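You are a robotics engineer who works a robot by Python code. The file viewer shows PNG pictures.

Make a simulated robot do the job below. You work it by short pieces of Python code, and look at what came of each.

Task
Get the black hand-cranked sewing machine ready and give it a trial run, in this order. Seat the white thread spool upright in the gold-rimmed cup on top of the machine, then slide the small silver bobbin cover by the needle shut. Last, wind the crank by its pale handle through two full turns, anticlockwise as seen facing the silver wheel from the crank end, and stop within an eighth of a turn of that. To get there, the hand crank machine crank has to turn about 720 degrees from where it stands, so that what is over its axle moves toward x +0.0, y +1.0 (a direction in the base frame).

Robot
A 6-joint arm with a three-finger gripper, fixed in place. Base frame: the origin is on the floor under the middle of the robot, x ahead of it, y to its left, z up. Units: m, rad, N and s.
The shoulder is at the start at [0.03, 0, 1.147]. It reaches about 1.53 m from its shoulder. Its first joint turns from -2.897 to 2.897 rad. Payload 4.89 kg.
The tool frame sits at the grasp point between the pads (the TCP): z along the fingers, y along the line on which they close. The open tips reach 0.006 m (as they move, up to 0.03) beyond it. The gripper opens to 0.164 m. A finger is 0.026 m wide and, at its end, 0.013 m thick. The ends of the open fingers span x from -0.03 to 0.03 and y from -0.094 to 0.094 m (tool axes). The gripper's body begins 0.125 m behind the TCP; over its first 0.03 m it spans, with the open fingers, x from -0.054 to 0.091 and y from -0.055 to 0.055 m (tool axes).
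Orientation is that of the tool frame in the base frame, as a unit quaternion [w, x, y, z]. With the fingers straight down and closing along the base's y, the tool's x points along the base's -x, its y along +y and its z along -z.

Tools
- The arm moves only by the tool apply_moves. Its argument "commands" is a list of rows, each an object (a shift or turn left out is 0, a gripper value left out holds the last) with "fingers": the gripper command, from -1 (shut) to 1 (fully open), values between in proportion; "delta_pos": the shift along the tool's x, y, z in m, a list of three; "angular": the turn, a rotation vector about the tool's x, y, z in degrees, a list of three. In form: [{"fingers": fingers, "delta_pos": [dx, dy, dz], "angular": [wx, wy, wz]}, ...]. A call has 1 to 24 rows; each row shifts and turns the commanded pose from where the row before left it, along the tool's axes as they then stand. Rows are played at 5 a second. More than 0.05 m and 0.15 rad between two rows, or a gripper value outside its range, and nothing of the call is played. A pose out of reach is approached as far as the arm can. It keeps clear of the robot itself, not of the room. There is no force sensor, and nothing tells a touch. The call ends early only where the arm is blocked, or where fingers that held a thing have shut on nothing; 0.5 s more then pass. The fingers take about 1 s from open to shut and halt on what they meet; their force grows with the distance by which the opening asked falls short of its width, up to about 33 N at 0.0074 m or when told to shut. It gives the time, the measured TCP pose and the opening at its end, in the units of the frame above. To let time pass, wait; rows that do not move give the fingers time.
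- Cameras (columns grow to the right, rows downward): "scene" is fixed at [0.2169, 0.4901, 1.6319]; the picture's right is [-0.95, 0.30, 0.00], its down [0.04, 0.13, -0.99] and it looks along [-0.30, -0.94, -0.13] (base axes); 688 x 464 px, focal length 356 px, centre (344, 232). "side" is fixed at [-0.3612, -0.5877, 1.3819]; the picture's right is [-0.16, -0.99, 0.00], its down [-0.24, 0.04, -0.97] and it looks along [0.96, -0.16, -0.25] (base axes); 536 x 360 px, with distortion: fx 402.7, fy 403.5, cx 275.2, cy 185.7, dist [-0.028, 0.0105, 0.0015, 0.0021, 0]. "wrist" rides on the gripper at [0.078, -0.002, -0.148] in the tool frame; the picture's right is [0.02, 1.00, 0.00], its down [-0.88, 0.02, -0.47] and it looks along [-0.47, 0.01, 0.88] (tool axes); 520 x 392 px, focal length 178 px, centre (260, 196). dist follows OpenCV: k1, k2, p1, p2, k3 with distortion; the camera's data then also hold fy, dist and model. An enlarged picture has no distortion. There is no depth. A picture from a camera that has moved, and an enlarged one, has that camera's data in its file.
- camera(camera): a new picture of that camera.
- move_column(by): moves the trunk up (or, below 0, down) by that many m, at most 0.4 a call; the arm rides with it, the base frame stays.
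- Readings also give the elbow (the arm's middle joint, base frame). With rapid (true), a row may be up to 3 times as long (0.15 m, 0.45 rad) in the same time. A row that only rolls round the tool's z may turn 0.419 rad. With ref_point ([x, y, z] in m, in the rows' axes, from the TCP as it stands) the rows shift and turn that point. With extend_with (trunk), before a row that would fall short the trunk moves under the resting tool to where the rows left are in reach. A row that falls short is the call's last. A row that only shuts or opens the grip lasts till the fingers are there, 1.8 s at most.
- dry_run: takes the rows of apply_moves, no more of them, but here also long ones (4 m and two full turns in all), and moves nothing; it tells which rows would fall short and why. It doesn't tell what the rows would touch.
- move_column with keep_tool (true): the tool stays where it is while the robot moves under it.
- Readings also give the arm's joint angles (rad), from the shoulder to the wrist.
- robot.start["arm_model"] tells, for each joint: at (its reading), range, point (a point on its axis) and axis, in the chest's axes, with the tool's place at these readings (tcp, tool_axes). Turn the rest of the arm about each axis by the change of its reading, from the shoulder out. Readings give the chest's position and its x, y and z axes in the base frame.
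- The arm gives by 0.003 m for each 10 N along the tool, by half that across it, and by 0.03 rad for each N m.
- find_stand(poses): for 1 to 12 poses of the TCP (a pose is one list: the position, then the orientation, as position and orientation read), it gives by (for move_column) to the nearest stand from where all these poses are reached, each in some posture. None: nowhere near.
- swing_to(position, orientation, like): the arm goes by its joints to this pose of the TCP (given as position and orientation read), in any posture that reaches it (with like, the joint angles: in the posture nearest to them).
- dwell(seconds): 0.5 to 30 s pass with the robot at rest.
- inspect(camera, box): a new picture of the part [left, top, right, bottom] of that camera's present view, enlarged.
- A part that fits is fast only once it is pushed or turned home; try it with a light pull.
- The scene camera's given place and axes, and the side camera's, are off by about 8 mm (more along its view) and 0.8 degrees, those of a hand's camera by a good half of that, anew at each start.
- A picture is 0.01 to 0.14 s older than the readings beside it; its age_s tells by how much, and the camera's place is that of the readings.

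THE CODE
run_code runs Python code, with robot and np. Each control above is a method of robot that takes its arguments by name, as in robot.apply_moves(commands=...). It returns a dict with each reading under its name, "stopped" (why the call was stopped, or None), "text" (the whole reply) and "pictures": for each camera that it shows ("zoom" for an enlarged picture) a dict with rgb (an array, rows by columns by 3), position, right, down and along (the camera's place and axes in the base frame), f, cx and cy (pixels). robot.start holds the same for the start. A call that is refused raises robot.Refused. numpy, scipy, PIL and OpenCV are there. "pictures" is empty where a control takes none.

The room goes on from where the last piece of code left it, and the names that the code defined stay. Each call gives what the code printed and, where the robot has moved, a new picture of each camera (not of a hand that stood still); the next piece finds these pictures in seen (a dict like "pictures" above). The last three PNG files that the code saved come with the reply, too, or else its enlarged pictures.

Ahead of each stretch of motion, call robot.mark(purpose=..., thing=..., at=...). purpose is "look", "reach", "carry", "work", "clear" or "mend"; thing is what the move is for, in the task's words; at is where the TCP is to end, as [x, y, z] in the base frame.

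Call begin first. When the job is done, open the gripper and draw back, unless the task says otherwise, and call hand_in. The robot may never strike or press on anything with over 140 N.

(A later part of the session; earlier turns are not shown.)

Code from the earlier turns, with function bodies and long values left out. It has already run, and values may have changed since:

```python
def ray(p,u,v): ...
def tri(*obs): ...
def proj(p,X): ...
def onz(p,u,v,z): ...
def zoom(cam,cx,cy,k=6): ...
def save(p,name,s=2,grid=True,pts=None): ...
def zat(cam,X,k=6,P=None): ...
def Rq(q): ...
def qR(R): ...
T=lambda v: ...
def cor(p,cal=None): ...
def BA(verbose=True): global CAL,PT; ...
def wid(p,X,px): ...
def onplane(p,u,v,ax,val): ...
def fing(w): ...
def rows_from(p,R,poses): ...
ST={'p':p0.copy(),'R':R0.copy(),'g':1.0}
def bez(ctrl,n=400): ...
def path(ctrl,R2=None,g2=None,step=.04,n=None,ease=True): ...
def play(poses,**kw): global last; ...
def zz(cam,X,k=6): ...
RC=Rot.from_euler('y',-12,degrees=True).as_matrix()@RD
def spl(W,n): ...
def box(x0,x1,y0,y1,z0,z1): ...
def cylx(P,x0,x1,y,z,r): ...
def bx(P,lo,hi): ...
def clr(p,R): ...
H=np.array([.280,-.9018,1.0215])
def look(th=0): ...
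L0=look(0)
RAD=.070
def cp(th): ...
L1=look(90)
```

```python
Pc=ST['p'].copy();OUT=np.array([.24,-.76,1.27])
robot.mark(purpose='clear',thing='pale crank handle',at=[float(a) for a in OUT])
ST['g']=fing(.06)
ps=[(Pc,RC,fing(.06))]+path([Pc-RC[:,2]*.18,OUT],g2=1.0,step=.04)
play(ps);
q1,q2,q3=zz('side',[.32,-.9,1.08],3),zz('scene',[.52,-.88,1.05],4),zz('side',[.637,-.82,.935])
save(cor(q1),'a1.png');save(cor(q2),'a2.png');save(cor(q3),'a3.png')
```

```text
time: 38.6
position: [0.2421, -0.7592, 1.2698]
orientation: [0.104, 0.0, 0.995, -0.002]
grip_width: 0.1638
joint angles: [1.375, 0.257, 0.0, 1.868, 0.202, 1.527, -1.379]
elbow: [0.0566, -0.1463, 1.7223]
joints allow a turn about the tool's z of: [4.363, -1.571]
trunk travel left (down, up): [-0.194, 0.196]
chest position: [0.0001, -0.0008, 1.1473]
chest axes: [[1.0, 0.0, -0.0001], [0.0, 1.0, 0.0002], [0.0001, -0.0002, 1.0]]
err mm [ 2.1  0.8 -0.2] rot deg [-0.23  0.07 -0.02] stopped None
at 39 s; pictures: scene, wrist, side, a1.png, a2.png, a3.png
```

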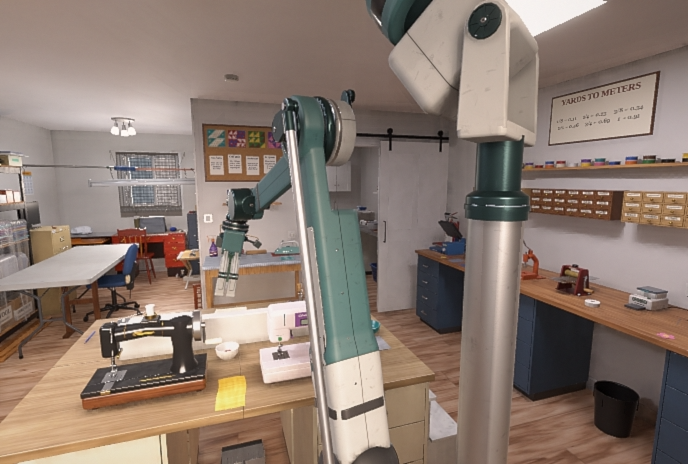

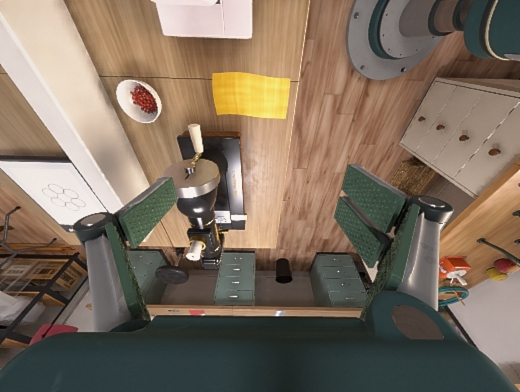

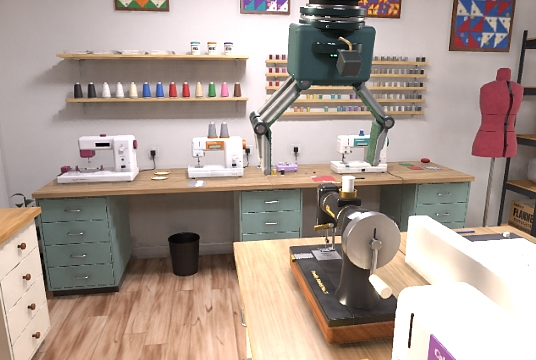

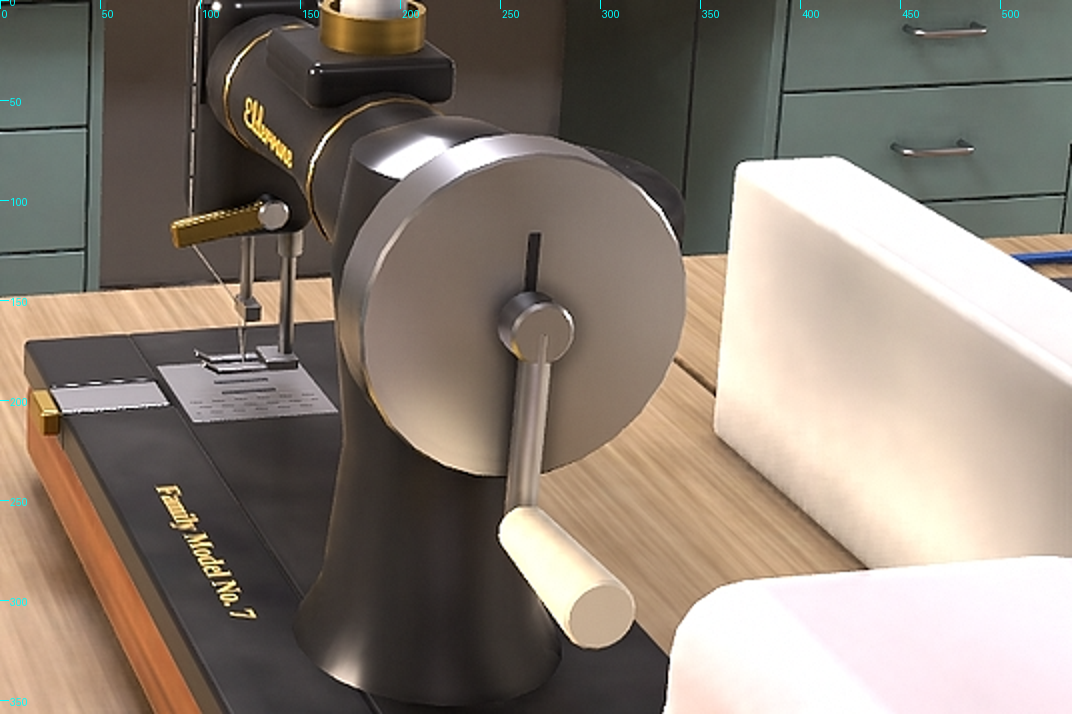

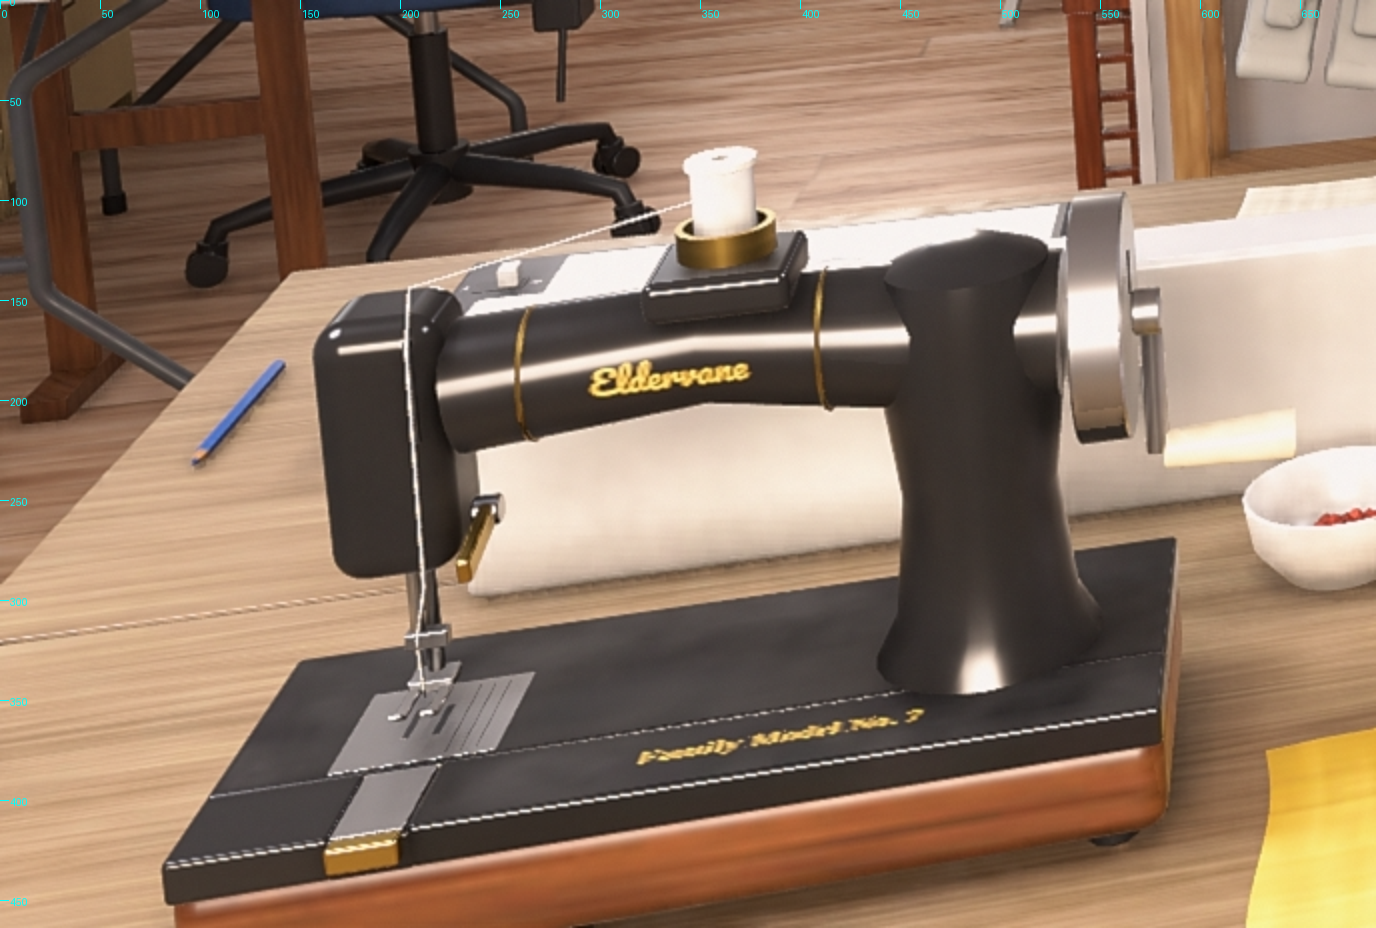

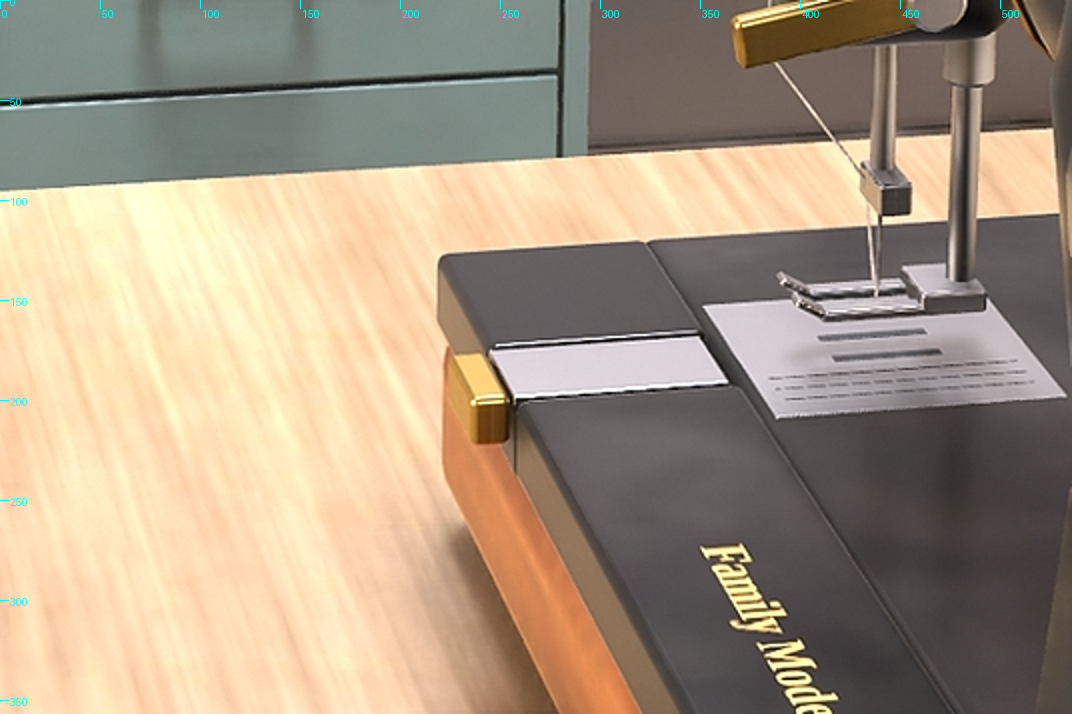

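Request:
hand_in()

```text
Handed in.
```

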